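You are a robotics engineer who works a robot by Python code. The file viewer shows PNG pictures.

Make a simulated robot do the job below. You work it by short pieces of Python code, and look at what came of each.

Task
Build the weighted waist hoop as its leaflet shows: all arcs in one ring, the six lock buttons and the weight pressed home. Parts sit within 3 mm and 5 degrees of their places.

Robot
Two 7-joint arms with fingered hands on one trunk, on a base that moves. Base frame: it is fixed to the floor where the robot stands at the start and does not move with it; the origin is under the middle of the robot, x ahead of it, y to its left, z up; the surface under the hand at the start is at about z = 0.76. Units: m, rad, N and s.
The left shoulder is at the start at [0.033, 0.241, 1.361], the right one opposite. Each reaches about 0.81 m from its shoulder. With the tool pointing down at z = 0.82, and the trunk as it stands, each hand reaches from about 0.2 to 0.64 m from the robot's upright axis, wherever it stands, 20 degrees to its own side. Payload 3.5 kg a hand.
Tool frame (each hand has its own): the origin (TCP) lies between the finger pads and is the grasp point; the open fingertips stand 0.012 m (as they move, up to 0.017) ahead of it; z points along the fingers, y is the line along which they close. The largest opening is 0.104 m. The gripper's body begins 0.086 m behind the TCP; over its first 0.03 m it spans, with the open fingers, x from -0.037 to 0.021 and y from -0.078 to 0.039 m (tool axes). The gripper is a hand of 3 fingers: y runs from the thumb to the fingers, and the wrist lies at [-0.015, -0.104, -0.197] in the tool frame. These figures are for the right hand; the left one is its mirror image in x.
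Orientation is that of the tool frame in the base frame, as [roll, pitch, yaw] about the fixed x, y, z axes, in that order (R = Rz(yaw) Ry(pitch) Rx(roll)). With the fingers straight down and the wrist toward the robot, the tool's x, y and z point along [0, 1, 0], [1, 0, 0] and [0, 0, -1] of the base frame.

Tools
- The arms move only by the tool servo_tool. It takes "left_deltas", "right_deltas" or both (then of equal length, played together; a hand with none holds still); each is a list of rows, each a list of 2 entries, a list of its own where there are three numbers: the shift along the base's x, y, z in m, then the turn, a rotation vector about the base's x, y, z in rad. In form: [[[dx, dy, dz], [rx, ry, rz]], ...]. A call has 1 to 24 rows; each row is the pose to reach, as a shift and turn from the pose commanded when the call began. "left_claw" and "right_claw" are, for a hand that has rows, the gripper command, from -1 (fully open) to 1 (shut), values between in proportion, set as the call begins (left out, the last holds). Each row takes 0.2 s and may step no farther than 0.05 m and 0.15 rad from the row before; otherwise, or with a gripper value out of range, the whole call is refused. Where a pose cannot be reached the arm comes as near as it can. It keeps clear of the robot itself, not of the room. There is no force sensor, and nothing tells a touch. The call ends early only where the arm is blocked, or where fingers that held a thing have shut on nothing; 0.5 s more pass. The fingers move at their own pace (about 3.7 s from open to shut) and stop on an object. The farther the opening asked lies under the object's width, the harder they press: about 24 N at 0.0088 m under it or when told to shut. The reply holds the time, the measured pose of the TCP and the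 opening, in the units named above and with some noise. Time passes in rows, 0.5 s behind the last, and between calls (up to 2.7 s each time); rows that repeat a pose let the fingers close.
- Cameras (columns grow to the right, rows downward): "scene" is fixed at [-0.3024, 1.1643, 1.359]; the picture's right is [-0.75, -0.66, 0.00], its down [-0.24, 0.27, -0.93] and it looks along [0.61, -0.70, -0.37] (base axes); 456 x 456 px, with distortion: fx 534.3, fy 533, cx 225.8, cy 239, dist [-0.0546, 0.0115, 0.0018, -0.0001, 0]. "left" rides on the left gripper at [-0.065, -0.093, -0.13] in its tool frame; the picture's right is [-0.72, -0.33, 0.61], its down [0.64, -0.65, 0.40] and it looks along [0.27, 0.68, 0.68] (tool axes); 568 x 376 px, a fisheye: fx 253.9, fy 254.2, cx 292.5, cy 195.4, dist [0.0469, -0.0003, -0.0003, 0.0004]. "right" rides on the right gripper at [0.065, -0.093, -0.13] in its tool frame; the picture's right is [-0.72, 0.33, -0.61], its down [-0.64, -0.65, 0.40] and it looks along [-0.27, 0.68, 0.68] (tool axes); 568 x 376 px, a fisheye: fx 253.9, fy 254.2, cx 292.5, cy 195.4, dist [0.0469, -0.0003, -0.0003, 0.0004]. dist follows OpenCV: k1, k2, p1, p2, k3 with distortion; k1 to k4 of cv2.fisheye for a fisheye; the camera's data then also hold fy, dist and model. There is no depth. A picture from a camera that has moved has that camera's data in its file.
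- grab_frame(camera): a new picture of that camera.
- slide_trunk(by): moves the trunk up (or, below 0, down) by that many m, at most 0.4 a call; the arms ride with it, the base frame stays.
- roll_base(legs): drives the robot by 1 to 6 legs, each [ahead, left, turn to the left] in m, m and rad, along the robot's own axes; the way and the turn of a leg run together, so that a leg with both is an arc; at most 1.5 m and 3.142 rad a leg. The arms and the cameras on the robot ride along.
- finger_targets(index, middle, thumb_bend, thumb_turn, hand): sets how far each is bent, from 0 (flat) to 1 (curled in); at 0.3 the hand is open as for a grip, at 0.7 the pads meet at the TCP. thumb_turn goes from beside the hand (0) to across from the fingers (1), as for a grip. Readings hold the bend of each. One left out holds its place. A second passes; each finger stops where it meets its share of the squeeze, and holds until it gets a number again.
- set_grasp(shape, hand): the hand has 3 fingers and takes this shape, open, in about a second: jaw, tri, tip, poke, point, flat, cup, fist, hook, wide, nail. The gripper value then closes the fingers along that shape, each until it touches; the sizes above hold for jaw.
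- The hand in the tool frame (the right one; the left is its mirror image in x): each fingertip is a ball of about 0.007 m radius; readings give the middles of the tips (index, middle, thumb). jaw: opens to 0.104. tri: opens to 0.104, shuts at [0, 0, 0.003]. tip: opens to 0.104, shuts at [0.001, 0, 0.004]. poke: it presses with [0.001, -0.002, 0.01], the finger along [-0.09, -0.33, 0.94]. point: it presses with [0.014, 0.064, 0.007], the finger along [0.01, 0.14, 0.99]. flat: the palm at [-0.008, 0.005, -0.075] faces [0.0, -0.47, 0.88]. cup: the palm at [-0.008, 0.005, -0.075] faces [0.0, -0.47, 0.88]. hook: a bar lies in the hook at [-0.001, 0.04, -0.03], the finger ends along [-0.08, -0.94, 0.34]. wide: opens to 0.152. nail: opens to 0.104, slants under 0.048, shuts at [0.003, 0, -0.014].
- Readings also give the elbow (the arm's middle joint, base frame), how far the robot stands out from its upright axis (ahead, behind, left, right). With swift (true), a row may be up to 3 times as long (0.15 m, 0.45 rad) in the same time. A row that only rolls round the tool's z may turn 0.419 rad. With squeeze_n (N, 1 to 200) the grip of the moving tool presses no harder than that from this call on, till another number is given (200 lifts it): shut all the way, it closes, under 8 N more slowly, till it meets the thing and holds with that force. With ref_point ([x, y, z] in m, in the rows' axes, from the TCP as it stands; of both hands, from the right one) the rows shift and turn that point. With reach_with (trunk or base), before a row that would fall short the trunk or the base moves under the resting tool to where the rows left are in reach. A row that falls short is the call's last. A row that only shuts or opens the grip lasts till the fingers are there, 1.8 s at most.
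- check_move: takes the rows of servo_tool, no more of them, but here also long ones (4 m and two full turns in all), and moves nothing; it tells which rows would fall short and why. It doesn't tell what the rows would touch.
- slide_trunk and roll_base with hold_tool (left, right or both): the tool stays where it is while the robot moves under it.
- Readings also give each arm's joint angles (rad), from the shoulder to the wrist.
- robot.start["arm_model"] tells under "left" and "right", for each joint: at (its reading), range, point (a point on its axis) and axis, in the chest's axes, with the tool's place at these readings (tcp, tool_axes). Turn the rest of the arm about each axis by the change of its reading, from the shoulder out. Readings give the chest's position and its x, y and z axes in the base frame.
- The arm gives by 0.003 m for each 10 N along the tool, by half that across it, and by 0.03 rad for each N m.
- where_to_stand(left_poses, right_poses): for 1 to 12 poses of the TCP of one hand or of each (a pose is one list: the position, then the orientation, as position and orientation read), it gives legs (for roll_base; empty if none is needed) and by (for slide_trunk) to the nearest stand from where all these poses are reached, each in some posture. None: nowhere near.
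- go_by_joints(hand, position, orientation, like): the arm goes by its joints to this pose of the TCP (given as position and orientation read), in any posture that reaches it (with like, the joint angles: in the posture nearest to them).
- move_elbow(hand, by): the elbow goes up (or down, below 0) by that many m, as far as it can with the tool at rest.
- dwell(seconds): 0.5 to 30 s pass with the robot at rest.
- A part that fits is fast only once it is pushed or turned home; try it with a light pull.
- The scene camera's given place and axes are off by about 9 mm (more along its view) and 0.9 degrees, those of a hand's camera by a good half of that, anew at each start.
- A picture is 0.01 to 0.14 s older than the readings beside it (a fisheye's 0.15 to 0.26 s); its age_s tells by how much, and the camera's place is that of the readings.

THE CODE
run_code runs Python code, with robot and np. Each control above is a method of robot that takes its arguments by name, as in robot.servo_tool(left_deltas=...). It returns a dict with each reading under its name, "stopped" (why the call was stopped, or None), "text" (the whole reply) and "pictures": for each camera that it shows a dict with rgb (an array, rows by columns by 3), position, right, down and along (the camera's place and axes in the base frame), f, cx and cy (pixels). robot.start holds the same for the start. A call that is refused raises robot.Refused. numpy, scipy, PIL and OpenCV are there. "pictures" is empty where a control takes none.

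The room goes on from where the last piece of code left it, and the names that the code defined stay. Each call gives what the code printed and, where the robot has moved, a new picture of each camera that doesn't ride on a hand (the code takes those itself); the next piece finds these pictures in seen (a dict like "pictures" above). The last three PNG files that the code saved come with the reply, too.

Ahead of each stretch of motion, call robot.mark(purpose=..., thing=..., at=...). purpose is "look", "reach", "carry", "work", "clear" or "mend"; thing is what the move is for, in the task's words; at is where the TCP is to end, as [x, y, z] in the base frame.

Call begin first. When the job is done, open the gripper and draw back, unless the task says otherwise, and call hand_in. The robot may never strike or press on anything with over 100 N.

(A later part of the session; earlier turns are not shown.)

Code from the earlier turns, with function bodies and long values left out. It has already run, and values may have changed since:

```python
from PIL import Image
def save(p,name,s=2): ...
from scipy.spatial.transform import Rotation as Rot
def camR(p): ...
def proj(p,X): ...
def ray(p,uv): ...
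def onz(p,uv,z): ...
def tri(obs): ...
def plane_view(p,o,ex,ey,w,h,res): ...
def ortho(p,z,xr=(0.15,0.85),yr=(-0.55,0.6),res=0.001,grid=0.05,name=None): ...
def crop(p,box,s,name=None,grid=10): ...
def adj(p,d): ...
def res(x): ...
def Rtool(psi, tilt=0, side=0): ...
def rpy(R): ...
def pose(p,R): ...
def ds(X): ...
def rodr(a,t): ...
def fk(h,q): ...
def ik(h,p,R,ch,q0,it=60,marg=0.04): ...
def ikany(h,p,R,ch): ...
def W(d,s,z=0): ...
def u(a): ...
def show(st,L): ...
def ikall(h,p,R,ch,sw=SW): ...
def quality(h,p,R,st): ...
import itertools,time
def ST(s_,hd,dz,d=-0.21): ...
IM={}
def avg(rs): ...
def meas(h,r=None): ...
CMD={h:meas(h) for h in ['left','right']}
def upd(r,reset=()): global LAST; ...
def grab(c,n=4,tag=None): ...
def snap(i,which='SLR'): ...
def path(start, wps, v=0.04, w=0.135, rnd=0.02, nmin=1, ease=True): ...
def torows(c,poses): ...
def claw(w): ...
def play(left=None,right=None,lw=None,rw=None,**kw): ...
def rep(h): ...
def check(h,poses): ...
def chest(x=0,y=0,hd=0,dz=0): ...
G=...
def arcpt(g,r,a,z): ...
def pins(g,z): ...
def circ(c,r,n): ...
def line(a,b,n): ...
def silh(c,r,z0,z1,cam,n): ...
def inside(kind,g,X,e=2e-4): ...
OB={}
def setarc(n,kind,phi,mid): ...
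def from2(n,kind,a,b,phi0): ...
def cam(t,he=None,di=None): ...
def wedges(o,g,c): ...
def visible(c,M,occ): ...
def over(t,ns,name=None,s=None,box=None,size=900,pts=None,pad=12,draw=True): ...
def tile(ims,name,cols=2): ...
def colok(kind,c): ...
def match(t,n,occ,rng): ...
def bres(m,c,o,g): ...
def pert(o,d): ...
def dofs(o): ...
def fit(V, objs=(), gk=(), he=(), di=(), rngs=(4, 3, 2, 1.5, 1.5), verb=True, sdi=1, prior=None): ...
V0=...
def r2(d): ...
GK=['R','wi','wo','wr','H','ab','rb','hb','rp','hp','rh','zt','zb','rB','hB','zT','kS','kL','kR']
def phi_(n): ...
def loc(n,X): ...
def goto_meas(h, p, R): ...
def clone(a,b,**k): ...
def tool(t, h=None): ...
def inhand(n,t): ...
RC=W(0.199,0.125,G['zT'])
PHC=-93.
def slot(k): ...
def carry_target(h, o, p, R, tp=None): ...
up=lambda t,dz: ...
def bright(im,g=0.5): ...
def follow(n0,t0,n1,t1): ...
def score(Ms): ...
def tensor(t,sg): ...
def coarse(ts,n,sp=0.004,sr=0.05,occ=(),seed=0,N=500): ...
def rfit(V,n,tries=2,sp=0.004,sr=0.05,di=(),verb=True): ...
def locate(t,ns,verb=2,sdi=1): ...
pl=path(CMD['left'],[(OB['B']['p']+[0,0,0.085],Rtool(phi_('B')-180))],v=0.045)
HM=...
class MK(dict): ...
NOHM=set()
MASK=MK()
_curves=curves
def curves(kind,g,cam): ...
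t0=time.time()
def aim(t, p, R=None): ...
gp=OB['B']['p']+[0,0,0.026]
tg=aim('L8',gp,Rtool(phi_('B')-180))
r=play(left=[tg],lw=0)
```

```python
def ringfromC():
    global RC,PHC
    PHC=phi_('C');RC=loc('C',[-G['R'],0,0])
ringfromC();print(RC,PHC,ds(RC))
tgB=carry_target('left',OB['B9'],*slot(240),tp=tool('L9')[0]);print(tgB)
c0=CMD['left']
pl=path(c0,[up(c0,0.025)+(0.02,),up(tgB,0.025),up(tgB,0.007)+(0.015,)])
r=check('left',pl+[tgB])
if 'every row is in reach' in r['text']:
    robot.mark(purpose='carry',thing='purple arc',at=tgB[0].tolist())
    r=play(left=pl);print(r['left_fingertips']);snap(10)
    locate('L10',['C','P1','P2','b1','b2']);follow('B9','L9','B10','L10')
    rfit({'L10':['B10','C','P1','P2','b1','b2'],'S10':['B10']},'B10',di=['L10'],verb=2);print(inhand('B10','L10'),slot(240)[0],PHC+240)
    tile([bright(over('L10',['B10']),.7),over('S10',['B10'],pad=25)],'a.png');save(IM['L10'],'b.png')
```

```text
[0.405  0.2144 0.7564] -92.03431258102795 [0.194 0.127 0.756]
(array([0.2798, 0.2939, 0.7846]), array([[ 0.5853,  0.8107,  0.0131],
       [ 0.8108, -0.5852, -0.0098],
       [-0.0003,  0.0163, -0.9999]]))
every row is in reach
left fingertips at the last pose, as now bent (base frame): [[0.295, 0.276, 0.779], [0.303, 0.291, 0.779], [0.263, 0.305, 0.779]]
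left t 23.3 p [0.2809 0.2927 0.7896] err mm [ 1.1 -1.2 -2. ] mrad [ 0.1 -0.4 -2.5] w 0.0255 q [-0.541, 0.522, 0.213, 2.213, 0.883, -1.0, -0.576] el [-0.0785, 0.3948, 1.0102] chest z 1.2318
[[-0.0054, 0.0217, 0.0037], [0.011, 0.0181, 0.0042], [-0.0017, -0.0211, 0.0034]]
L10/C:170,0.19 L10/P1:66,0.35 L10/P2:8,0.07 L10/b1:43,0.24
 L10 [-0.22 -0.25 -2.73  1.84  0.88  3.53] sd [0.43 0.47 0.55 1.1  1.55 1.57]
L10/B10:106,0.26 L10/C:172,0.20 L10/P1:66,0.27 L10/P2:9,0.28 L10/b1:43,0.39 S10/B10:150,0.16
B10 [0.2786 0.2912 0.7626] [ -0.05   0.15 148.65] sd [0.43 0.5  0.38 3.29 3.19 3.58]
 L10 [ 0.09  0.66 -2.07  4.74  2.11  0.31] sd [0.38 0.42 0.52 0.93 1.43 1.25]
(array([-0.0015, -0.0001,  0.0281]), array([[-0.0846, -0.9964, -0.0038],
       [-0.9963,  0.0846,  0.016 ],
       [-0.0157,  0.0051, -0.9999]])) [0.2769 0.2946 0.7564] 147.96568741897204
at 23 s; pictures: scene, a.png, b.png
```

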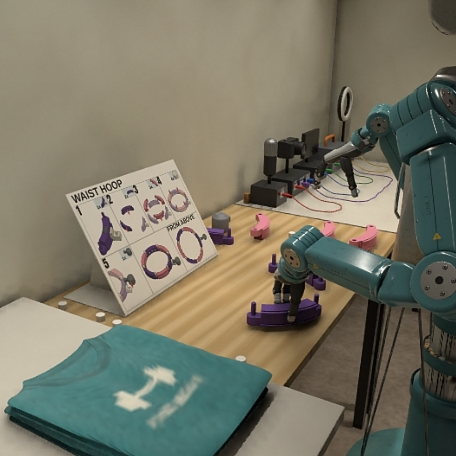

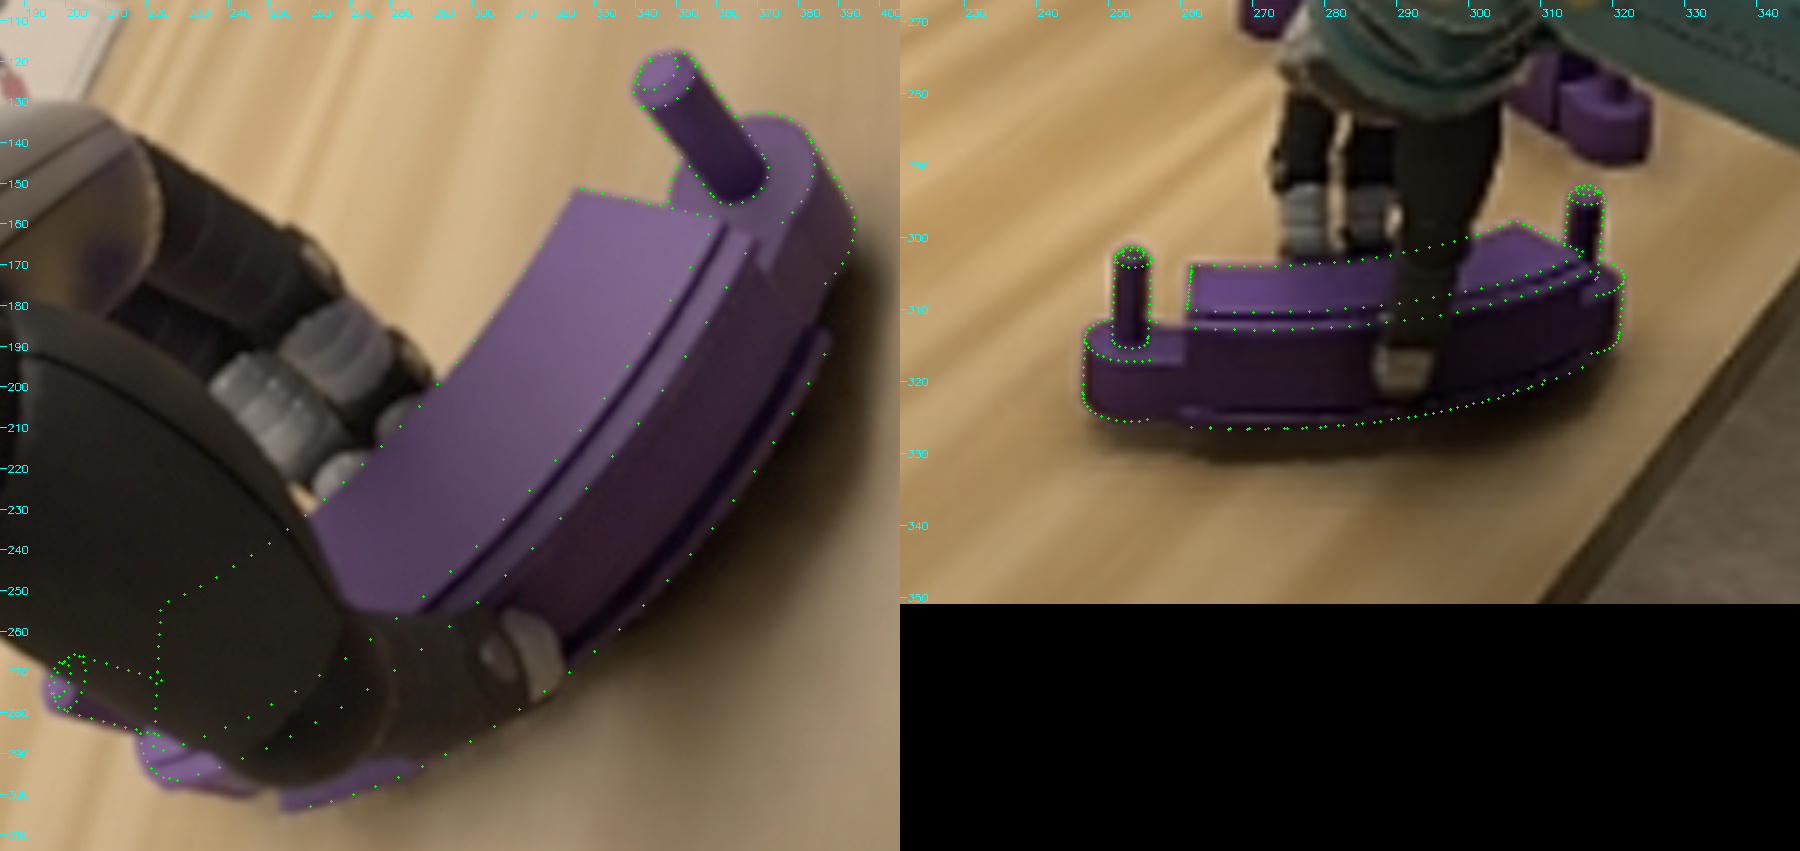

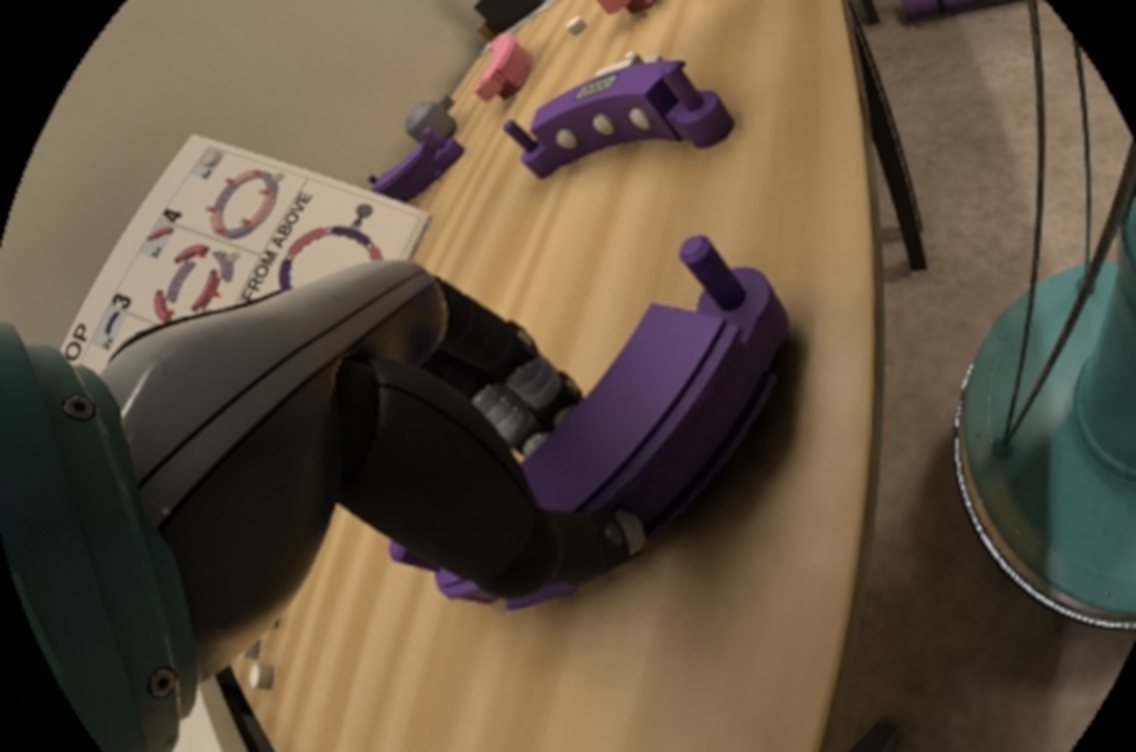

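```python
HMc=np.array([(0,150),(50,170),(130,140),(205,126),(225,135),(262,160),(292,192),(285,205),(262,232),(274,251),(308,252),(322,260),(321,275),(282,291),(255,297),(222,283),(200,270),(168,255),(140,305),(100,330),(85,376),(0,376)],float)
class MK(dict):
    def get(self,t,d=None):
        if t[0]=='S': base=[[(0,289),(110,325),(120,323),(150,329),(200,347),(272,374),(272,456),(0,456)]]
        else:
            M=HMc if IM[t]['st'][IM[t]['name']+'_width']<0.04 else HM
            base=[M] if t[0]=='L' else [np.c_[585-M[:,0],M[:,1]+5]]
        if t in NOHM: base=[]
        return base+dict.get(self,t,[])
MASK=MK()
G.update(zb2=0.006,zb=0.002,wn=0.011)
def curves(kind,g,cam):
    a,b,cid=_curves(kind,g,cam);E=[]
    if kind in('purple','counter'):
        E=[circ(c,g['rt'],12) for c in pins(g,g['ht'])]+[circ(c,g['rp'],16) for c in pins(g,g['hb'])]
    if kind in('purple','counter','pink'):
        ab=g['ab']/0.151;A=np.linspace(-ab,ab,25)
        E+=[arcpt(g,g['wo'],A,g['zt']),arcpt(g,g['wr'],A,g['zb2'])]
    if E:
        m=cid.max()+1
        return np.vstack([a]+[e[:-1] for e in E]),np.vstack([b]+[e[1:] for e in E]),np.concatenate([cid]+[[m+i]*(len(e)-1) for i,e in enumerate(E)])
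    return a,b,cid
OB['B0']=dict(OB['B'])
for t in V0: V0[t]=['B0' if n=='B' else n for n in V0[t]]
V0.update({'L9':['B9','C','b3','b4','b5','b6'],'S9':['B9'],'L10':['B10','C','P1','A','b1','b3'],'S10':['B10']})
def allfit(gk,rngs=(2,1.5,1.5),V=None,verb=1):
    V=V or V0
    return fit(V,sorted({n for t in V for n in V[t]}),gk,['scene','left','right'],[t for t in V if t[0]!='S'],rngs=rngs,verb=verb)
GK2=GK+['rt','ht','zb2']
Ms=allfit(GK2);ringfromC()
def pinerr(n,k):
    p,R=slot(k);return np.round((loc(n,pins(G,0.04))-(pins(G,0.04)@R.T+p))*1e3,2)
print(pinerr('B10',240))
Image.fromarray(bright(over('L10',['B10'],size=1400),.6)).save('a.png')
```

```text
S0/C0:167,0.14 S0/P1:72,0.24 S0/P2:73,0.11 S0/P3:74,0.18 S0/b1:38,0.10 S0/b2:41,0.10 S0/B0:81,0.10 S0/b3:17,0.17 S0/b4:34,0.14 S0/b5:30,0.09 S0/b6:21,0.10 L0/C0:92,0.15 L0/P1:106,0.13 L0/P2:84,0.10 L0/b1:41,0.13 L0/A:87,0.11 L0/b3:40,0.10 R0/C0:88,0.16 R0/P1:87,0.16 R0/P3:104,0.13 R0/b1:40,0.13 R0/b2:18,0.08 R0/A:69,0.17 L1/C0:155,0.15 L1/P1:105,0.12 L1/b1:46,0.06 L1/A:95,0.13 L1/b3:46,0.11 L1/b4:29,0.13 R1/C0:114,0.14 R1/b1:29,0.10 R1/b2:40,0.11 R1/A:89,0.15 L2/C0:120,0.18 L2/P1:86,0.21 L2/P2:118,0.14 L2/b1:49,0.09 L2/b2:49,0.08 L3/C3:114,0.14 L3/P1:72,0.27 L3/P2:64,0.16 L3/b1:49,0.11 L3/b2:51,0.12 R3/C3:109,0.15 R3/b1:28,0.12 R3/b2:40,0.16 R3/A:90,0.16 L5/C5:122,0.13 L5/P3:118,0.16 L5/P2:103,0.20 L5/b2:51,0.08 R5/C5:82,0.16 R5/b1:28,0.10 R5/b2:40,0.18 R5/A:90,0.15 L6/C:116,0.14 L6/P3:125,0.16 L6/P2:104,0.20 L6/b2:51,0.12 L7/C:120,0.16 L7/P3:132,0.13 L7/P2:119,0.15 L7/b2:48,0.08 L7/A:101,0.12 R8/C:109,0.16 R8/b1:28,0.10 R8/b2:40,0.22 R8/A:91,0.16 L8/C:157,0.16 L8/B0:91,0.10 L8/b3:49,0.07 L8/b4:50,0.09 L8/b5:29,0.09 L8/b6:47,0.20 L8/P1:50,0.14 L8/P2:40,0.35 L8/P3:52,0.23 L8/b1:36,0.32 S7/C:151,0.12 L9/B9:128,0.13 L9/C:149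,0.15 L9/b3:51,0.08 L9/b4:51,0.09 L9/b5:26,0.13 L9/b6:51,0.15 S9/B9:71,0.12 L10/B10:148,0.12 L10/C:177,0.15 L10/P1:52,0.23 L10/A:65,0.16 L10/b1:43,0.28 L10/b3:48,0.16 S10/B10:100,0.28
A [0.7695 0.0432 0.7568] [  0.     0.   101.18] sd [1.1  1.04 2.52]
B0 [0.3709 0.5156 0.7568] [  0.     0.   101.54] sd [0.85 0.88 2.52]
B10 [0.2779 0.2926 0.7653] [ -0.77  -0.06 149.01] sd [0.77 0.84 1.73 2.56 3.05 2.93]
B9 [0.3698 0.5194 0.7576] [  0.    -0.79 104.97] sd [0.85 0.9  1.72 3.51 2.61 2.94]
C [0.3997 0.0636 0.7568] [  0.     0.   -92.14] sd [0.74 0.76 1.99]
C0 [0.4089 0.1008 0.7568] [  0.     0.   -66.19] sd [0.72 0.72 2.  ]
C3 [0.4087 0.1011 0.7572] [  0.03  -0.04 -66.31] sd [0.77 0.78 1.74 3.11 2.29 2.52]
C5 [0.4054 0.0619 0.759 ] [  1.48   1.31 -97.9 ] sd [0.78 0.79 1.73 2.62 2.68 2.49]
P1 [ 0.6767 -0.1351  0.7568] [   0.      0.   -147.65] sd [1.12 1.08 3.11]
P2 [ 0.4859 -0.2053  0.7568] [   0.      0.   -168.32] sd [1.02 1.04 2.55]
P3 [ 0.3727 -0.265   0.7568] [   0.      0.   -171.39] sd [1.08 1.1  2.47]
b1 [ 0.5917 -0.1715  0.7568] [0. 0. 0.] sd [1.08 1.07]
b2 [ 0.3889 -0.1269  0.7568] [0. 0. 0.] sd [0.9  0.92]
b3 [0.5467 0.5528 0.7568] [0. 0. 0.] sd [1.   0.95]
b4 [0.5999 0.558  0.7568] [0. 0. 0.] sd [1.11 0.99]
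b5 [0.7081 0.5855 0.7568] [0. 0. 0.] sd [1.47 1.13]
b6 [0.2576 0.4803 0.7568] [0. 0. 0.] sd [0.83 0.88]
R=151.00(0.27) wi=14.80(0.05) wo=14.72(0.07) wr=18.84(0.06) H=39.84(0.12) ab=61.68(0.04) rb=13.86(0.04) hb=20.29(0.12) rp=5.53(0.03) hp=48.16(0.16) rh=6.29(0.12) zt=36.81(0.13) zb=3.18(0.27) rB=10.13(0.04) hB=14.61(0.10) zT=756.81(1.69) kS=-0.21(0.08) kL=-0.59(0.05) kR=-0.74(0.08) rt=3.64(0.05) ht=50.29(0.18) zb2=6.65(0.26) 
 scene [ -2.3   -0.02   5.56   6.92   3.01 -11.55] sd [2.19 1.9  2.34 0.89 1.65 1.14]

 left [ 1.95  2.23  3.02 -4.46  0.81 -4.23] sd [1.16 0.96 1.25 1.74 1.61 1.82]

 right [-2.35  0.26 -8.76  2.12  8.24  2.95] sd [1.4  1.1  1.35 2.34 2.46 2.39]
[[-0.83 -1.58  9.48]
 [ 1.75 -3.15  7.45]]
at 23 s; pictures: a.png
```

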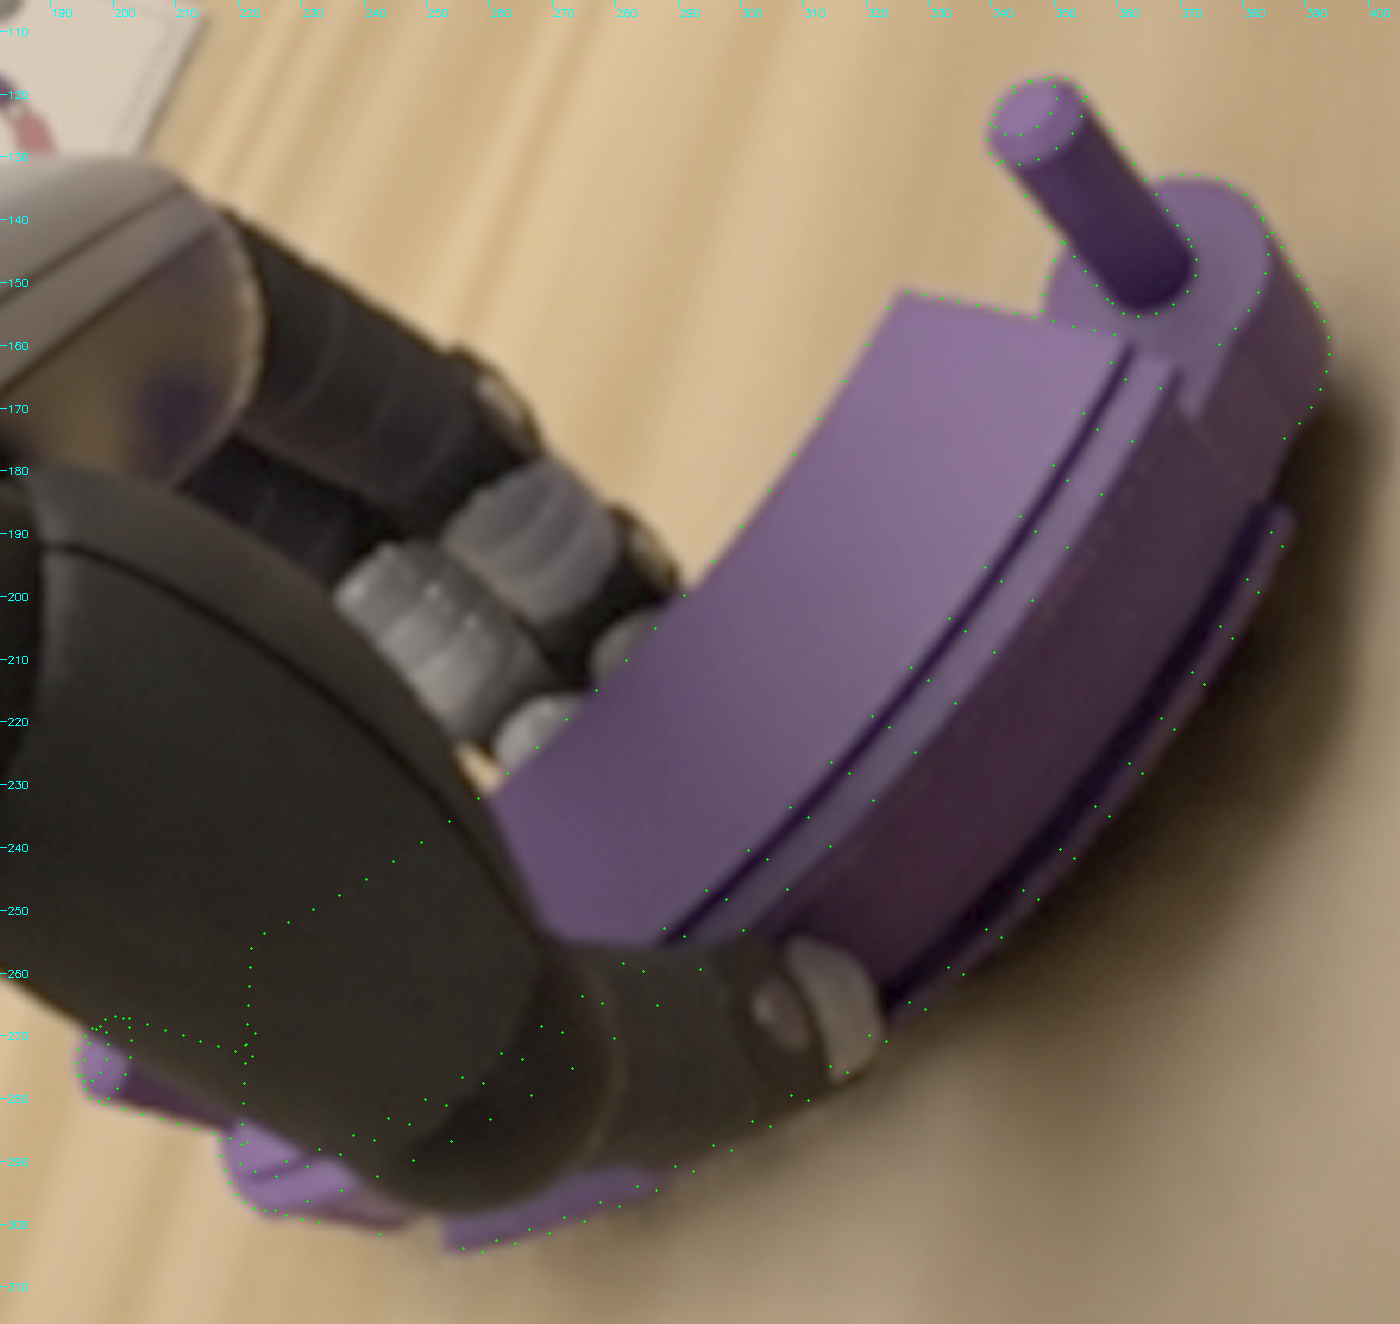

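```python
tg=carry_target('left',OB['B10'],*slot(240),tp=tool('L10')[0]);tg=(np.r_[tg[0][:2],CMD['left'][0][2]-0.0065],tg[1])
r=play(left=path(CMD['left'],[tg],v=0.01));print(r['left_fingertips']);snap(11,'SL')
LM=['C','P1','A','b1','b3']
locate('L11',LM);follow('B10','L10','B11','L11')
rfit({'L11':['B11']+LM,'S11':['B11']},'B11',di=['L11'],sp=.002,sr=.02,verb=2);print(inhand('B11','L11'),inhand('B10','L10'));print(pinerr('B11',240))
def flatten(a,b,dz=0): OB[b]=dict(OB[a],flat=True,dz=dz,R=Rot.from_euler('z',phi_(a),degrees=True).as_matrix(),p=np.r_[OB[a]['p'][:2],G['zT']+dz])
flatten('B11','B11f');fit({'L11':['B11f']+LM,'S11':['B11f']},['B11f'],di=['L11'],verb=2);print(pinerr('B11f',240))
tile([bright(over('L11',['B11f']),.7),over('S11',['B11f'],pad=25)],'a.png')
```

```text
left t 24.2 p [0.2809 0.2962 0.7842] err mm [ 1.5 -0.2 -0.9] mrad [2.7 4.2 3.5] w 0.0248 q [-0.529, 0.522, 0.216, 2.178, 0.922, -1.005, -0.618] el [-0.071, 0.3944, 1.0048] chest z 1.2317
[[-0.0054, 0.0217, 0.0037], [0.011, 0.0181, 0.0042], [0.0, -0.0209, 0.0033]]
L11/C:173,0.13 L11/P1:56,0.33 L11/A:64,0.12 L11/b1:42,0.17 L11/b3:50,0.14
 L11 [ 1.75  0.74 -0.91 -0.16 -1.97  4.41] sd [0.39 0.43 0.35 0.76 1.05 0.56]
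L11/B11:146,0.12 L11/C:173,0.13 L11/P1:56,0.38 L11/A:63,0.10 L11/b1:42,0.20 L11/b3:50,0.14 S11/B11:104,0.17
B11 [0.2776 0.2952 0.7574] [ -0.14  -0.21 148.27] sd [0.28 0.39 0.27 2.32 2.53 2.35]
 L11 [ 2.19  0.63 -0.93 -0.45 -2.84  3.79] sd [0.34 0.37 0.35 0.65 0.96 0.52]
(array([-0.0016, -0.0008,  0.0261]), array([[-0.089 , -0.996 , -0.0116],
       [-0.9959,  0.0888,  0.0179],
       [-0.0168,  0.0131, -0.9998]])) (array([-0.0014, -0.0017,  0.0261]), array([[-0.0906, -0.9958, -0.0117],
       [-0.9957,  0.0904,  0.0201],
       [-0.019 ,  0.0135, -0.9997]]))
[[-0.15  0.6   0.73]
 [ 0.76  0.04  0.35]]
L11/B11f:146,0.11 L11/C:173,0.15 L11/P1:56,0.45 L11/A:64,0.11 L11/b1:42,0.25 L11/b3:50,0.18 S11/B11f:104,0.13
B11f [0.2781 0.2945 0.7568] [  0.     0.   148.19] sd [0.18 0.25 1.38]
 L11 [ 2.69  0.3  -0.29 -0.34 -4.08  3.38] sd [0.26 0.33 0.23 0.65 0.76 0.5 ]
[[ 0.31  0.01  0.  ]
 [ 1.04 -0.45  0.  ]]
at 24 s; pictures: scene, a.png
```

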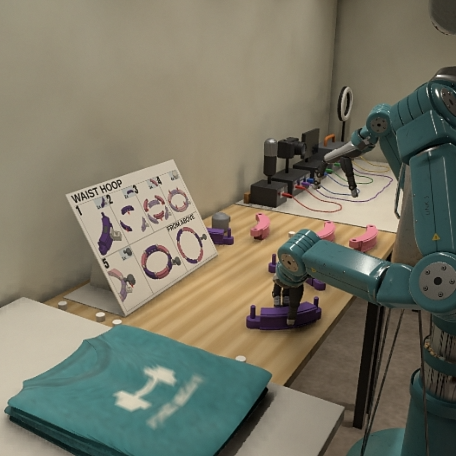

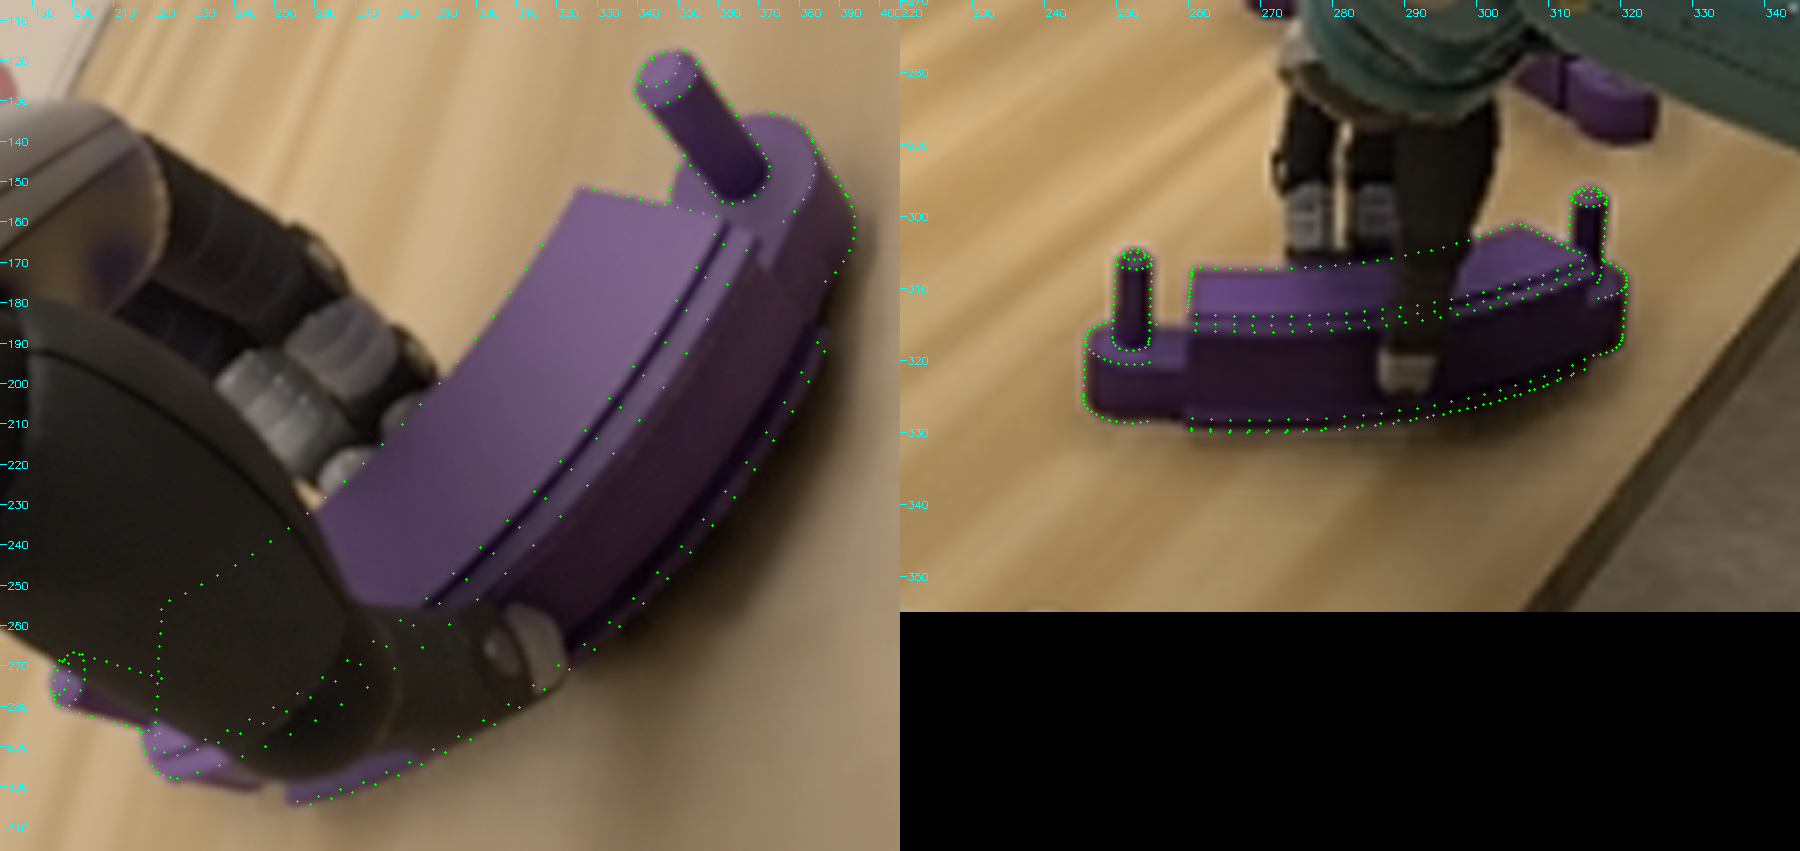

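```python
tg=(CMD['left'][0]+[-0.0004,0,-0.001],CMD['left'][1])
robot.mark(purpose='clear',thing='purple arc',at=(tg[0]+[0,0,0.1]).tolist())
r=play(left=[tg]*6,lw=0.056);print(r['left_fingertips']);snap(12,'SL')
clone('B11f','B');locate('L12',LM)
rfit({'L12':['B']+LM,'S12':['B']},'B',di=['L12'],sp=.002,sr=.02,verb=2);print(pinerr('B',240))
tile([bright(over('L12',['B']),.7),over('S12',['B'],pad=25)],'a.png')
```

```text
left t 25.6 p [0.2791 0.295  0.7813] err mm [ 0.1 -1.4 -2.8] mrad [2.7 4.2 3.5] w 0.0555 q [-0.529, 0.522, 0.215, 2.176, 0.92, -1.004, -0.62] el [-0.0759, 0.3967, 1.0039] chest z 1.2317
[[-0.005, 0.0355, 0.004], [0.0114, 0.0352, 0.0043], [0.0, -0.0361, 0.0031]]
L12/C:174,0.12 L12/P1:56,0.37 L12/A:63,0.11 L12/b1:42,0.17 L12/b3:50,0.14
 L12 [1.55 0.48 0.14 0.59 0.9  3.43] sd [0.39 0.42 0.35 0.75 1.04 0.55]
L12/B:134,0.12 L12/C:174,0.12 L12/P1:55,0.35 L12/A:63,0.10 L12/b1:42,0.14 L12/b3:50,0.15 S12/B:104,0.13
B [0.2776 0.2951 0.7568] [  0.     0.   147.63] sd [0.18 0.24 1.57]
 L12 [1.77 0.16 0.26 0.05 0.34 3.31] sd [0.26 0.32 0.25 0.64 0.76 0.49]
[[ 0.42  0.09 -0.  ]
 [-0.1   0.41 -0.  ]]
at 26 s; pictures: scene, a.png
```

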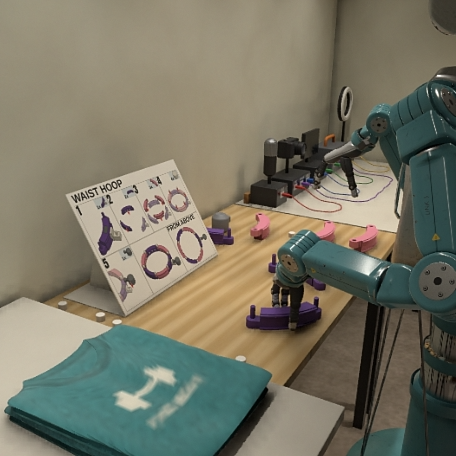

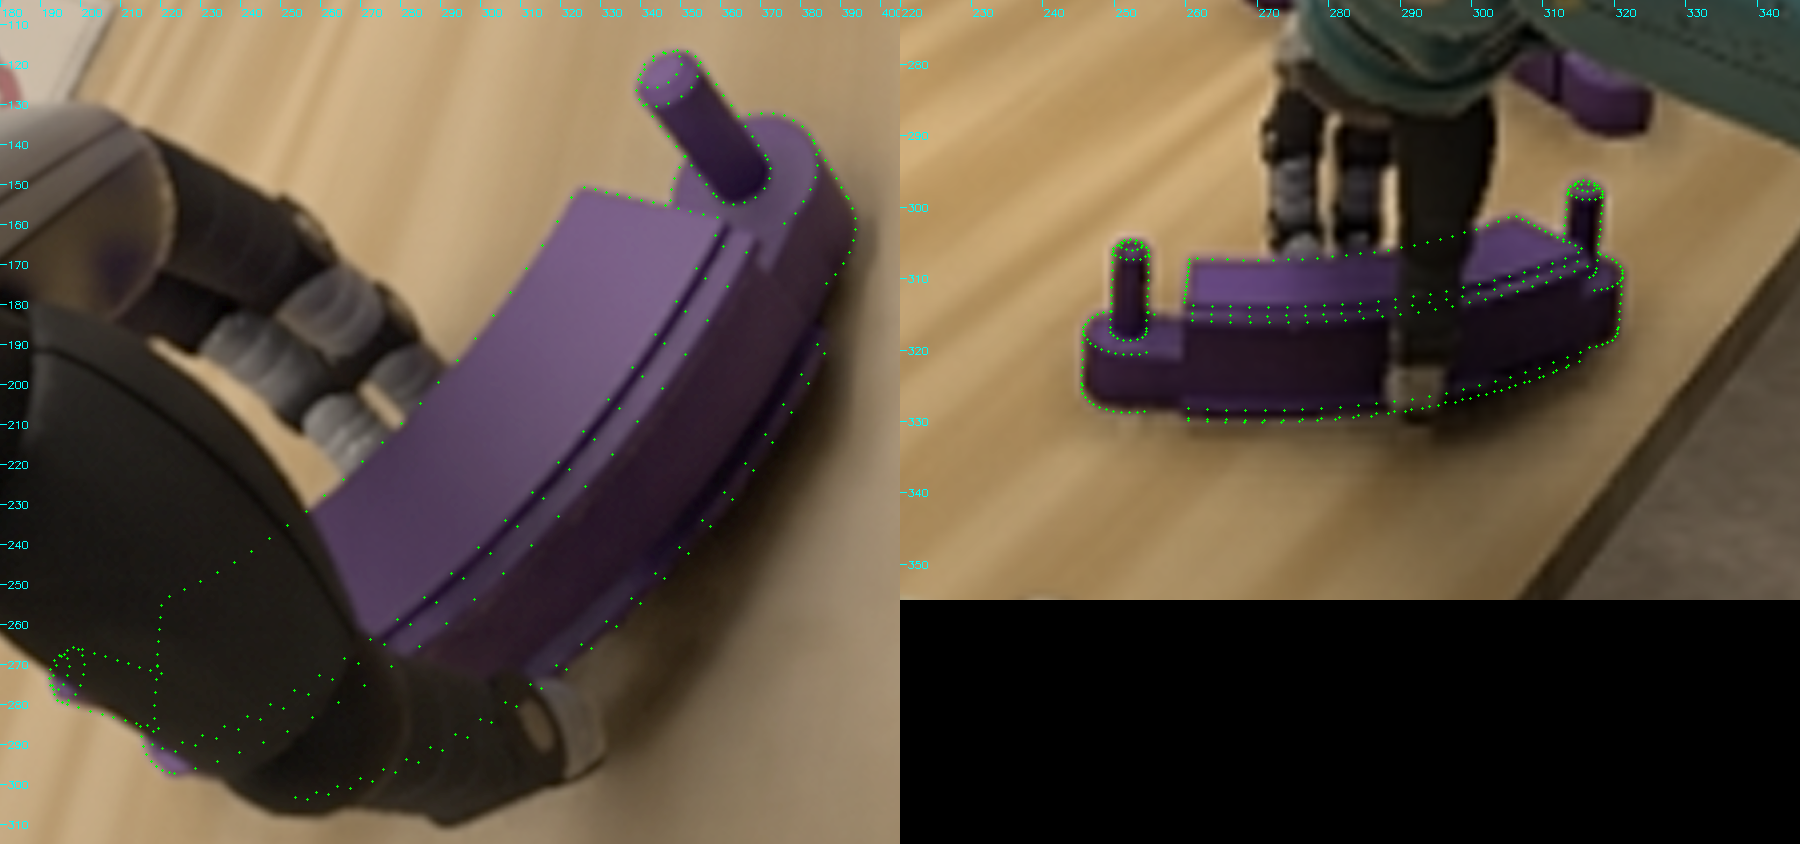

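```python
zg=0.783
PK={n:(OB[n]['p']+[0,0,0.026],phi_(n)+180) for n in('P1','P2','P3')}
at=lambda a,r=0.151,z=0.026:RC+r*u(PHC+a)+[0,0,z]
def q2(h,p,R,st,lift=0.05): return min(quality(h,p,R,st)[0],quality(h,np.asarray(p)+[0,0,lift],R,st)[0])
R_=[]
for s_ in [-0.06,0,0.05]:
  for hd in [35,42,50,57]:
    for dz in [-0.05,-0.1,-0.15,-0.2]:
        st=ST(s_,hd,dz,-0.21)
        pq={(n,rv):q2('right',p,Rtool(a+180*rv),st) for n,(p,a) in PK.items() for rv in (0,1)}
        pl={(k,rv):q2('right',at(k),Rtool(PHC+k+180+180*rv),st) for k in (60,180,300) for rv in (0,1)}
        b=[]
        for perm in itertools.permutations((60,180,300)):
            vs=[max((min(pq[n,rv],pl[k,rv]),rv) for rv in (0,1)) for n,k in zip(PK,perm)]
            b.append((round(float(min(vs)[0]),2),perm,[(round(float(a),2),b) for a,b in vs]))
        print((s_,hd,dz),'A %.2f %.2f'%(q2('right',OB['A']['p']+[0,0,.026],Rtool(101),st,0.06),q2('right',at(120),Rtool(PHC+120),st)),max(b))
```

```text
(-0.06, 35, -0.05) A -0.55 -0.10 (-0.19, (300, 180, 60), [(-0.14, 0), (-0.19, 1), (0.37, 1)])
(-0.06, 35, -0.1) A -0.39 0.28 (-0.03, (60, 300, 180), [(0.14, 0), (0.38, 1), (-0.03, 1)])
(-0.06, 35, -0.15) A -0.25 0.42 (0.25, (60, 300, 180), [(0.64, 0), (0.44, 1), (0.25, 1)])
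(-0.06, 35, -0.2) A -0.13 0.50 (0.12, (300, 180, 60), [(0.25, 1), (0.34, 1), (0.12, 1)])
(-0.06, 42, -0.05) A -0.44 0.16 (-0.07, (60, 300, 180), [(-0.04, 0), (0.44, 1), (-0.07, 1)])
(-0.06, 42, -0.1) A -0.28 0.52 (0.34, (60, 300, 180), [(0.57, 0), (0.54, 1), (0.34, 1)])
(-0.06, 42, -0.15) A -0.14 0.63 (0.2, (300, 180, 60), [(0.36, 1), (0.47, 1), (0.2, 1)])
(-0.06, 42, -0.2) A -0.02 0.69 (0.07, (300, 180, 60), [(0.26, 1), (0.4, 1), (0.07, 1)])
(-0.06, 50, -0.05) A -0.33 0.60 (0.28, (60, 300, 180), [(0.47, 0), (0.63, 1), (0.28, 1)])
(-0.06, 50, -0.1) A -0.18 0.75 (0.18, (300, 180, 60), [(0.28, 1), (0.6, 1), (0.18, 1)])
(-0.06, 50, -0.15) A -0.03 0.73 (0.1, (300, 180, 60), [(0.38, 1), (0.34, 1), (0.1, 1)])
(-0.06, 50, -0.2) A 0.45 0.69 (0.03, (300, 180, 60), [(0.25, 1), (0.15, 1), (0.03, 1)])
(-0.06, 57, -0.05) A -0.25 0.82 (0.19, (60, 300, 180), [(0.7, 0), (0.78, 1), (0.19, 1)])
(-0.06, 57, -0.1) A -0.10 0.79 (0.11, (300, 180, 60), [(0.46, 1), (0.29, 1), (0.11, 1)])
(-0.06, 57, -0.15) A 0.28 0.70 (0.04, (300, 180, 60), [(0.34, 1), (0.2, 1), (0.04, 1)])
(-0.06, 57, -0.2) A 0.62 0.61 (-0.02, (300, 180, 60), [(0.2, 1), (0.04, 1), (-0.02, 1)])
(0, 35, -0.05) A -0.54 0.41 (-0.06, (60, 300, 180), [(-0.06, 0), (0.51, 1), (0.12, 1)])
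(0, 35, -0.1) A -0.39 0.56 (0.36, (60, 300, 180), [(0.51, 0), (0.58, 1), (0.36, 1)])
(0, 35, -0.15) A -0.25 0.65 (0.2, (60, 300, 180), [(0.77, 0), (0.49, 1), (0.2, 1)])
(0, 35, -0.2) A -0.12 0.71 (0.09, (300, 180, 60), [(0.27, 1), (0.32, 1), (0.09, 1)])
(0, 42, -0.05) A -0.44 0.63 (0.35, (60, 300, 180), [(0.35, 0), (0.66, 1), (0.44, 1)])
(0, 42, -0.1) A -0.29 0.75 (0.24, (60, 300, 180), [(0.76, 0), (0.63, 1), (0.24, 1)])
(0, 42, -0.15) A -0.15 0.75 (0.11, (300, 180, 60), [(0.34, 1), (0.41, 1), (0.11, 1)])
(0, 42, -0.2) A -0.02 0.70 (-0.02, (300, 180, 60), [(0.28, 1), (0.22, 1), (-0.02, 1)])
(0, 50, -0.05) A -0.34 0.84 (0.23, (60, 300, 180), [(0.66, 0), (0.75, 1), (0.23, 1)])
(0, 50, -0.1) A -0.19 0.79 (0.14, (300, 180, 60), [(0.2, 1), (0.36, 1), (0.14, 1)])
(0, 50, -0.15) A -0.05 0.72 (0.05, (300, 180, 60), [(0.38, 1), (0.16, 1), (0.05, 1)])
(0, 50, -0.2) A 0.38 0.63 (-0.02, (300, 180, 60), [(0.26, 1), (0.11, 1), (-0.02, 1)])
(0, 57, -0.05) A -0.28 0.86 (0.15, (60, 300, 180), [(0.79, 0), (0.33, 1), (0.15, 1)])
(0, 57, -0.1) A -0.13 0.75 (0.08, (300, 180, 60), [(0.43, 1), (0.23, 1), (0.08, 1)])
(0, 57, -0.15) A 0.09 0.64 (0.02, (300, 180, 60), [(0.35, 1), (0.09, 1), (0.02, 1)])
(0, 57, -0.2) A 0.53 0.51 (-0.03, (300, 180, 60), [(0.2, 1), (0.04, 0), (-0.03, 1)])
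(0.05, 35, -0.05) A -0.56 0.62 (-0.0, (60, 300, 180), [(-0.0, 0), (0.66, 1), (0.49, 1)])
(0.05, 35, -0.1) A -0.40 0.74 (0.28, (60, 300, 180), [(0.65, 0), (0.6, 1), (0.28, 1)])
(0.05, 35, -0.15) A -0.27 0.79 (0.12, (60, 300, 180), [(0.81, 0), (0.47, 1), (0.12, 1)])
(0.05, 35, -0.2) A -0.15 0.72 (0.07, (300, 180, 60), [(0.27, 1), (0.15, 1), (0.07, 1)])
(0.05, 42, -0.05) A -0.46 0.81 (0.3, (60, 300, 180), [(0.5, 0), (0.72, 1), (0.3, 1)])
(0.05, 42, -0.1) A -0.31 0.82 (0.17, (60, 300, 180), [(0.85, 0), (0.67, 1), (0.17, 1)])
(0.05, 42, -0.15) A -0.17 0.76 (0.13, (300, 180, 60), [(0.31, 1), (0.25, 1), (0.13, 0)])
(0.05, 42, -0.2) A -0.05 0.64 (0.05, (300, 180, 60), [(0.28, 1), (0.05, 1), (0.09, 0)])
(0.05, 50, -0.05) A -0.37 0.90 (0.21, (60, 300, 180), [(0.74, 0), (0.67, 1), (0.21, 1)])
(0.05, 50, -0.1) A -0.23 0.78 (0.12, (60, 300, 180), [(0.75, 0), (0.24, 1), (0.12, 1)])
(0.05, 50, -0.15) A -0.09 0.62 (0.03, (300, 180, 60), [(0.39, 1), (0.14, 1), (0.03, 1)])
(0.05, 50, -0.2) A 0.21 0.49 (0.01, (300, 180, 60), [(0.25, 1), (0.13, 0), (0.01, 0)])
(0.05, 57, -0.05) A -0.32 0.86 (0.15, (60, 300, 180), [(0.78, 0), (0.31, 1), (0.15, 1)])
(0.05, 57, -0.1) A -0.17 0.67 (0.08, (300, 180, 60), [(0.26, 1), (0.17, 1), (0.08, 1)])
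(0.05, 57, -0.15) A -0.04 0.51 (0.02, (300, 180, 60), [(0.28, 1), (0.23, 0), (0.02, 1)])
(0.05, 57, -0.2) A 0.38 0.38 (-0.05, (300, 180, 60), [(0.13, 1), (0.2, 0), (-0.05, 1)])
at 26 s; pictures: none, as the robot has not moved
```

```python
for s_,hd in [(-0.03,52),(0.0,53),(0.08,45),(0.14,40),(0.2,30)]:
    for dz in [0.04,0,-0.04,-0.08,-0.14,-0.2]:
        st=ST(s_,hd,dz,-0.21)
        print((s_,hd,dz),'A %.2f %.2f'%(q2('right',OB['A']['p']+[0,0,.026],Rtool(101),st,0.06),q2('right',at(120),Rtool(PHC+120),st)),'|',
          ' '.join('%s %.2f/%.2f'%(n,q2('right',p,Rtool(a),st),q2('right',p,Rtool(a+180),st)) for n,(p,a) in PK.items()),'|',
          ' '.join('%s %.2f/%.2f'%(k,q2('right',at(k),Rtool(PHC+k+180),st),q2('right',at(k),Rtool(PHC+k),st)) for k in (60,180,300)))
```

```text
(-0.03, 52, 0.04) A -0.62 -0.09 | P1 0.61/-0.43 P2 0.58/0.71 P3 0.35/0.90 | 60 -0.18/0.41 180 -0.92/-0.16 300 -0.22/0.46
(-0.03, 52, 0) A -0.48 0.41 | P1 0.90/-0.28 P2 0.48/0.98 P3 0.11/0.73 | 60 -0.02/0.56 180 -0.78/0.04 300 -0.22/0.66
(-0.03, 52, -0.04) A -0.34 0.76 | P1 0.85/-0.14 P2 0.31/0.87 P3 0.04/0.27 | 60 0.56/0.50 180 -0.65/0.61 300 -0.22/0.75
(-0.03, 52, -0.08) A -0.22 0.82 | P1 0.79/-0.01 P2 0.26/0.41 P3 -0.02/0.20 | 60 0.84/0.42 180 -0.53/0.72 300 -0.22/0.76
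(-0.03, 52, -0.14) A -0.05 0.74 | P1 0.63/0.40 P2 0.07/0.20 P3 -0.11/0.10 | 60 0.92/0.35 180 -0.36/0.84 300 -0.22/0.64
(-0.03, 52, -0.2) A 0.48 0.62 | P1 0.48/0.27 P2 -0.08/0.12 P3 -0.18/0.01 | 60 0.83/0.35 180 -0.21/0.80 300 -0.22/0.48
(0.0, 53, 0.04) A -0.61 0.05 | P1 0.54/-0.42 P2 0.41/0.66 P3 0.16/0.85 | 60 -0.14/0.53 180 -0.79/-0.06 300 -0.28/0.65
(0.0, 53, 0) A -0.47 0.64 | P1 0.84/-0.28 P2 0.35/0.94 P3 0.13/0.38 | 60 0.23/0.53 180 -0.65/0.50 300 -0.28/0.78
(0.0, 53, -0.04) A -0.34 0.89 | P1 0.82/-0.14 P2 0.32/0.92 P3 0.03/0.23 | 60 0.66/0.50 180 -0.51/0.75 300 -0.28/0.78
(0.0, 53, -0.08) A -0.22 0.81 | P1 0.76/-0.01 P2 0.30/0.32 P3 0.02/0.16 | 60 0.92/0.43 180 -0.39/0.85 300 -0.28/0.72
(0.0, 53, -0.14) A -0.05 0.74 | P1 0.62/0.42 P2 0.14/0.19 P3 -0.04/0.07 | 60 0.91/0.34 180 -0.21/0.83 300 -0.28/0.52
(0.0, 53, -0.2) A 0.46 0.58 | P1 0.47/0.25 P2 0.01/0.03 P3 -0.13/-0.02 | 60 0.78/0.25 180 -0.06/0.66 300 -0.28/0.36
(0.08, 45, 0.04) A -0.75 0.39 | P1 -0.04/-0.55 P2 0.51/0.25 P3 0.29/0.83 | 60 -0.18/0.57 180 -0.64/0.25 300 -0.29/0.76
(0.08, 45, 0) A -0.61 0.78 | P1 0.51/-0.41 P2 0.46/0.68 P3 0.26/0.56 | 60 -0.02/0.48 180 -0.49/0.70 300 -0.29/0.76
(0.08, 45, -0.04) A -0.48 0.95 | P1 0.80/-0.28 P2 0.43/0.83 P3 0.23/0.24 | 60 0.57/0.47 180 -0.35/0.83 300 -0.29/0.72
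(0.08, 45, -0.08) A -0.36 0.86 | P1 0.88/-0.15 P2 0.41/0.43 P3 0.18/0.14 | 60 0.84/0.45 180 -0.22/0.92 300 -0.29/0.61
(0.08, 45, -0.14) A -0.19 0.66 | P1 0.70/0.19 P2 0.32/0.18 P3 0.13/0.02 | 60 0.90/0.37 180 -0.04/0.71 300 -0.29/0.41
(0.08, 45, -0.2) A -0.05 0.50 | P1 0.54/0.23 P2 0.19/0.06 P3 0.12/-0.07 | 60 0.78/0.30 180 0.13/0.55 300 -0.29/0.24
(0.14, 40, 0.04) A -0.86 0.51 | P1 -0.18/-0.67 P2 0.60/-0.10 P3 0.43/0.57 | 60 -0.22/0.64 180 -0.52/0.47 300 -0.15/0.76
(0.14, 40, 0) A -0.72 0.85 | P1 -0.04/-0.53 P2 0.57/0.33 P3 0.38/0.86 | 60 -0.06/0.54 180 -0.37/0.79 300 -0.15/0.72
(0.14, 40, -0.04) A -0.60 0.98 | P1 0.49/-0.40 P2 0.55/0.69 P3 0.35/0.29 | 60 0.45/0.50 180 -0.23/0.90 300 -0.15/0.69
(0.14, 40, -0.08) A -0.48 0.81 | P1 0.76/-0.27 P2 0.54/0.63 P3 0.32/0.22 | 60 0.76/0.44 180 -0.09/0.84 300 -0.15/0.53
(0.14, 40, -0.14) A -0.32 0.61 | P1 0.83/-0.10 P2 0.48/0.22 P3 0.31/0.06 | 60 0.83/0.40 180 0.23/0.63 300 -0.15/0.33
(0.14, 40, -0.2) A -0.18 0.45 | P1 0.65/0.26 P2 0.36/0.02 P3 0.31/-0.08 | 60 0.70/0.29 180 0.16/0.47 300 -0.30/0.16
(0.2, 30, 0.04) A -1.05 0.36 | P1 -0.38/-0.86 P2 0.62/-0.29 P3 0.62/-0.05 | 60 -0.36/0.67 180 -0.49/0.38 300 0.07/0.73
(0.2, 30, 0) A -0.92 0.76 | P1 -0.24/-0.72 P2 0.90/-0.14 P3 0.58/0.49 | 60 -0.20/0.67 180 -0.34/0.75 300 0.07/0.72
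(0.2, 30, -0.04) A -0.79 0.95 | P1 -0.10/-0.59 P2 0.76/-0.00 P3 0.56/0.78 | 60 -0.06/0.59 180 -0.19/0.86 300 0.07/0.71
(0.2, 30, -0.08) A -0.68 0.88 | P1 0.21/-0.47 P2 0.75/0.52 P3 0.55/0.36 | 60 0.44/0.50 180 -0.06/0.87 300 0.07/0.56
(0.2, 30, -0.14) A -0.52 0.67 | P1 0.69/-0.31 P2 0.59/0.38 P3 0.51/0.13 | 60 0.68/0.43 180 0.22/0.67 300 -0.13/0.35
(0.2, 30, -0.2) A -0.38 0.51 | P1 0.93/-0.16 P2 0.41/0.10 P3 0.39/0.02 | 60 0.66/0.36 180 0.13/0.51 300 -0.35/0.19
at 26 s; pictures: none, as the robot has not moved
```

```python
c0=CMD['left']
pl=path(c0,[up(c0,0.05)+(0.03,),((0.425,0.12,1.0),Rtool(-40))],v=0.045)
r=check('left',pl)
if 'every row is in reach' in r['text']:
    robot.mark(purpose='clear',thing='purple arc',at=[0.425,0.12,1.0])
    play(left=pl);snap(13)
    robot.mark(purpose='reach',thing='far purple arc',at=(OB['A']['p']+[0,0,0.026]).tolist())
    r=upd(robot.roll_base(legs=[[0.033,-0.012,0.927]]),['left','right']);STN=1;print(r['text'])
    snap(14);save(IM['L14'],'a.png');save(IM['R14'],'b.png')
```

```text
every row is in reach
left fingertips at the last pose, as now bent (base frame): [[0.449, 0.092, 0.994], [0.461, 0.106, 0.994], [0.399, 0.143, 0.995]]
left t 28.1 p [0.4259 0.119  0.9968] err mm [ 0.9 -1.  -3.2] mrad [1.3 6.2 1.3] w 0.0557 q [0.639, 0.401, -0.429, 2.25, 0.735, -1.787, 0.178] el [0.222, 0.3443, 1.0] chest z 1.2314
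t: 30.8
left_position: [0.1932, 0.417, 0.9968]
left_orientation: [3.141, 0.003, 1.802]
left_width: 0.0557
left_shape: jaw
left_bend: [0.48, 0.48, 0.49, 1.0]
left_fingertips: [[-0.005, 0.0355, 0.004], [0.0114, 0.0352, 0.0043], [0.0, -0.0361, 0.0031]]
left_joint angles: [0.637, 0.401, -0.428, 2.25, 0.735, -1.785, 0.178]
left_elbow: [-0.1107, 0.3918, 0.9977]
right_position: [0.3392, 0.2759, 0.9687]
right_orientation: [-3.141, 0.003, 2.499]
right_width: 0.1037
right_shape: jaw
right_bend: [0.3, 0.3, 0.3, 0.97]
right_fingertips: [[0.0055, 0.0581, 0.0027], [-0.0112, 0.0588, 0.0035], [-0.0002, -0.059, 0.0022]]
right_joint angles: [0.372, -0.073, -0.562, 2.32, -0.286, -2.011, 0.384]
right_elbow: [0.2935, 0.0103, 0.9488]
trunk travel left (down, up): [-0.326, 0.428]
robot x, y, heading: [0.0336, 0.0019, 0.927]
stands out: [0.491, 0.24, 0.417, 0.298]
chest position: [0.0571, 0.0351, 1.2316]
chest axes: [[0.5966, 0.7953, -0.1074], [-0.8, 0.6, -0.0005], [0.064, 0.0862, 0.9942]]
at 31 s; pictures: scene, a.png, b.png
```

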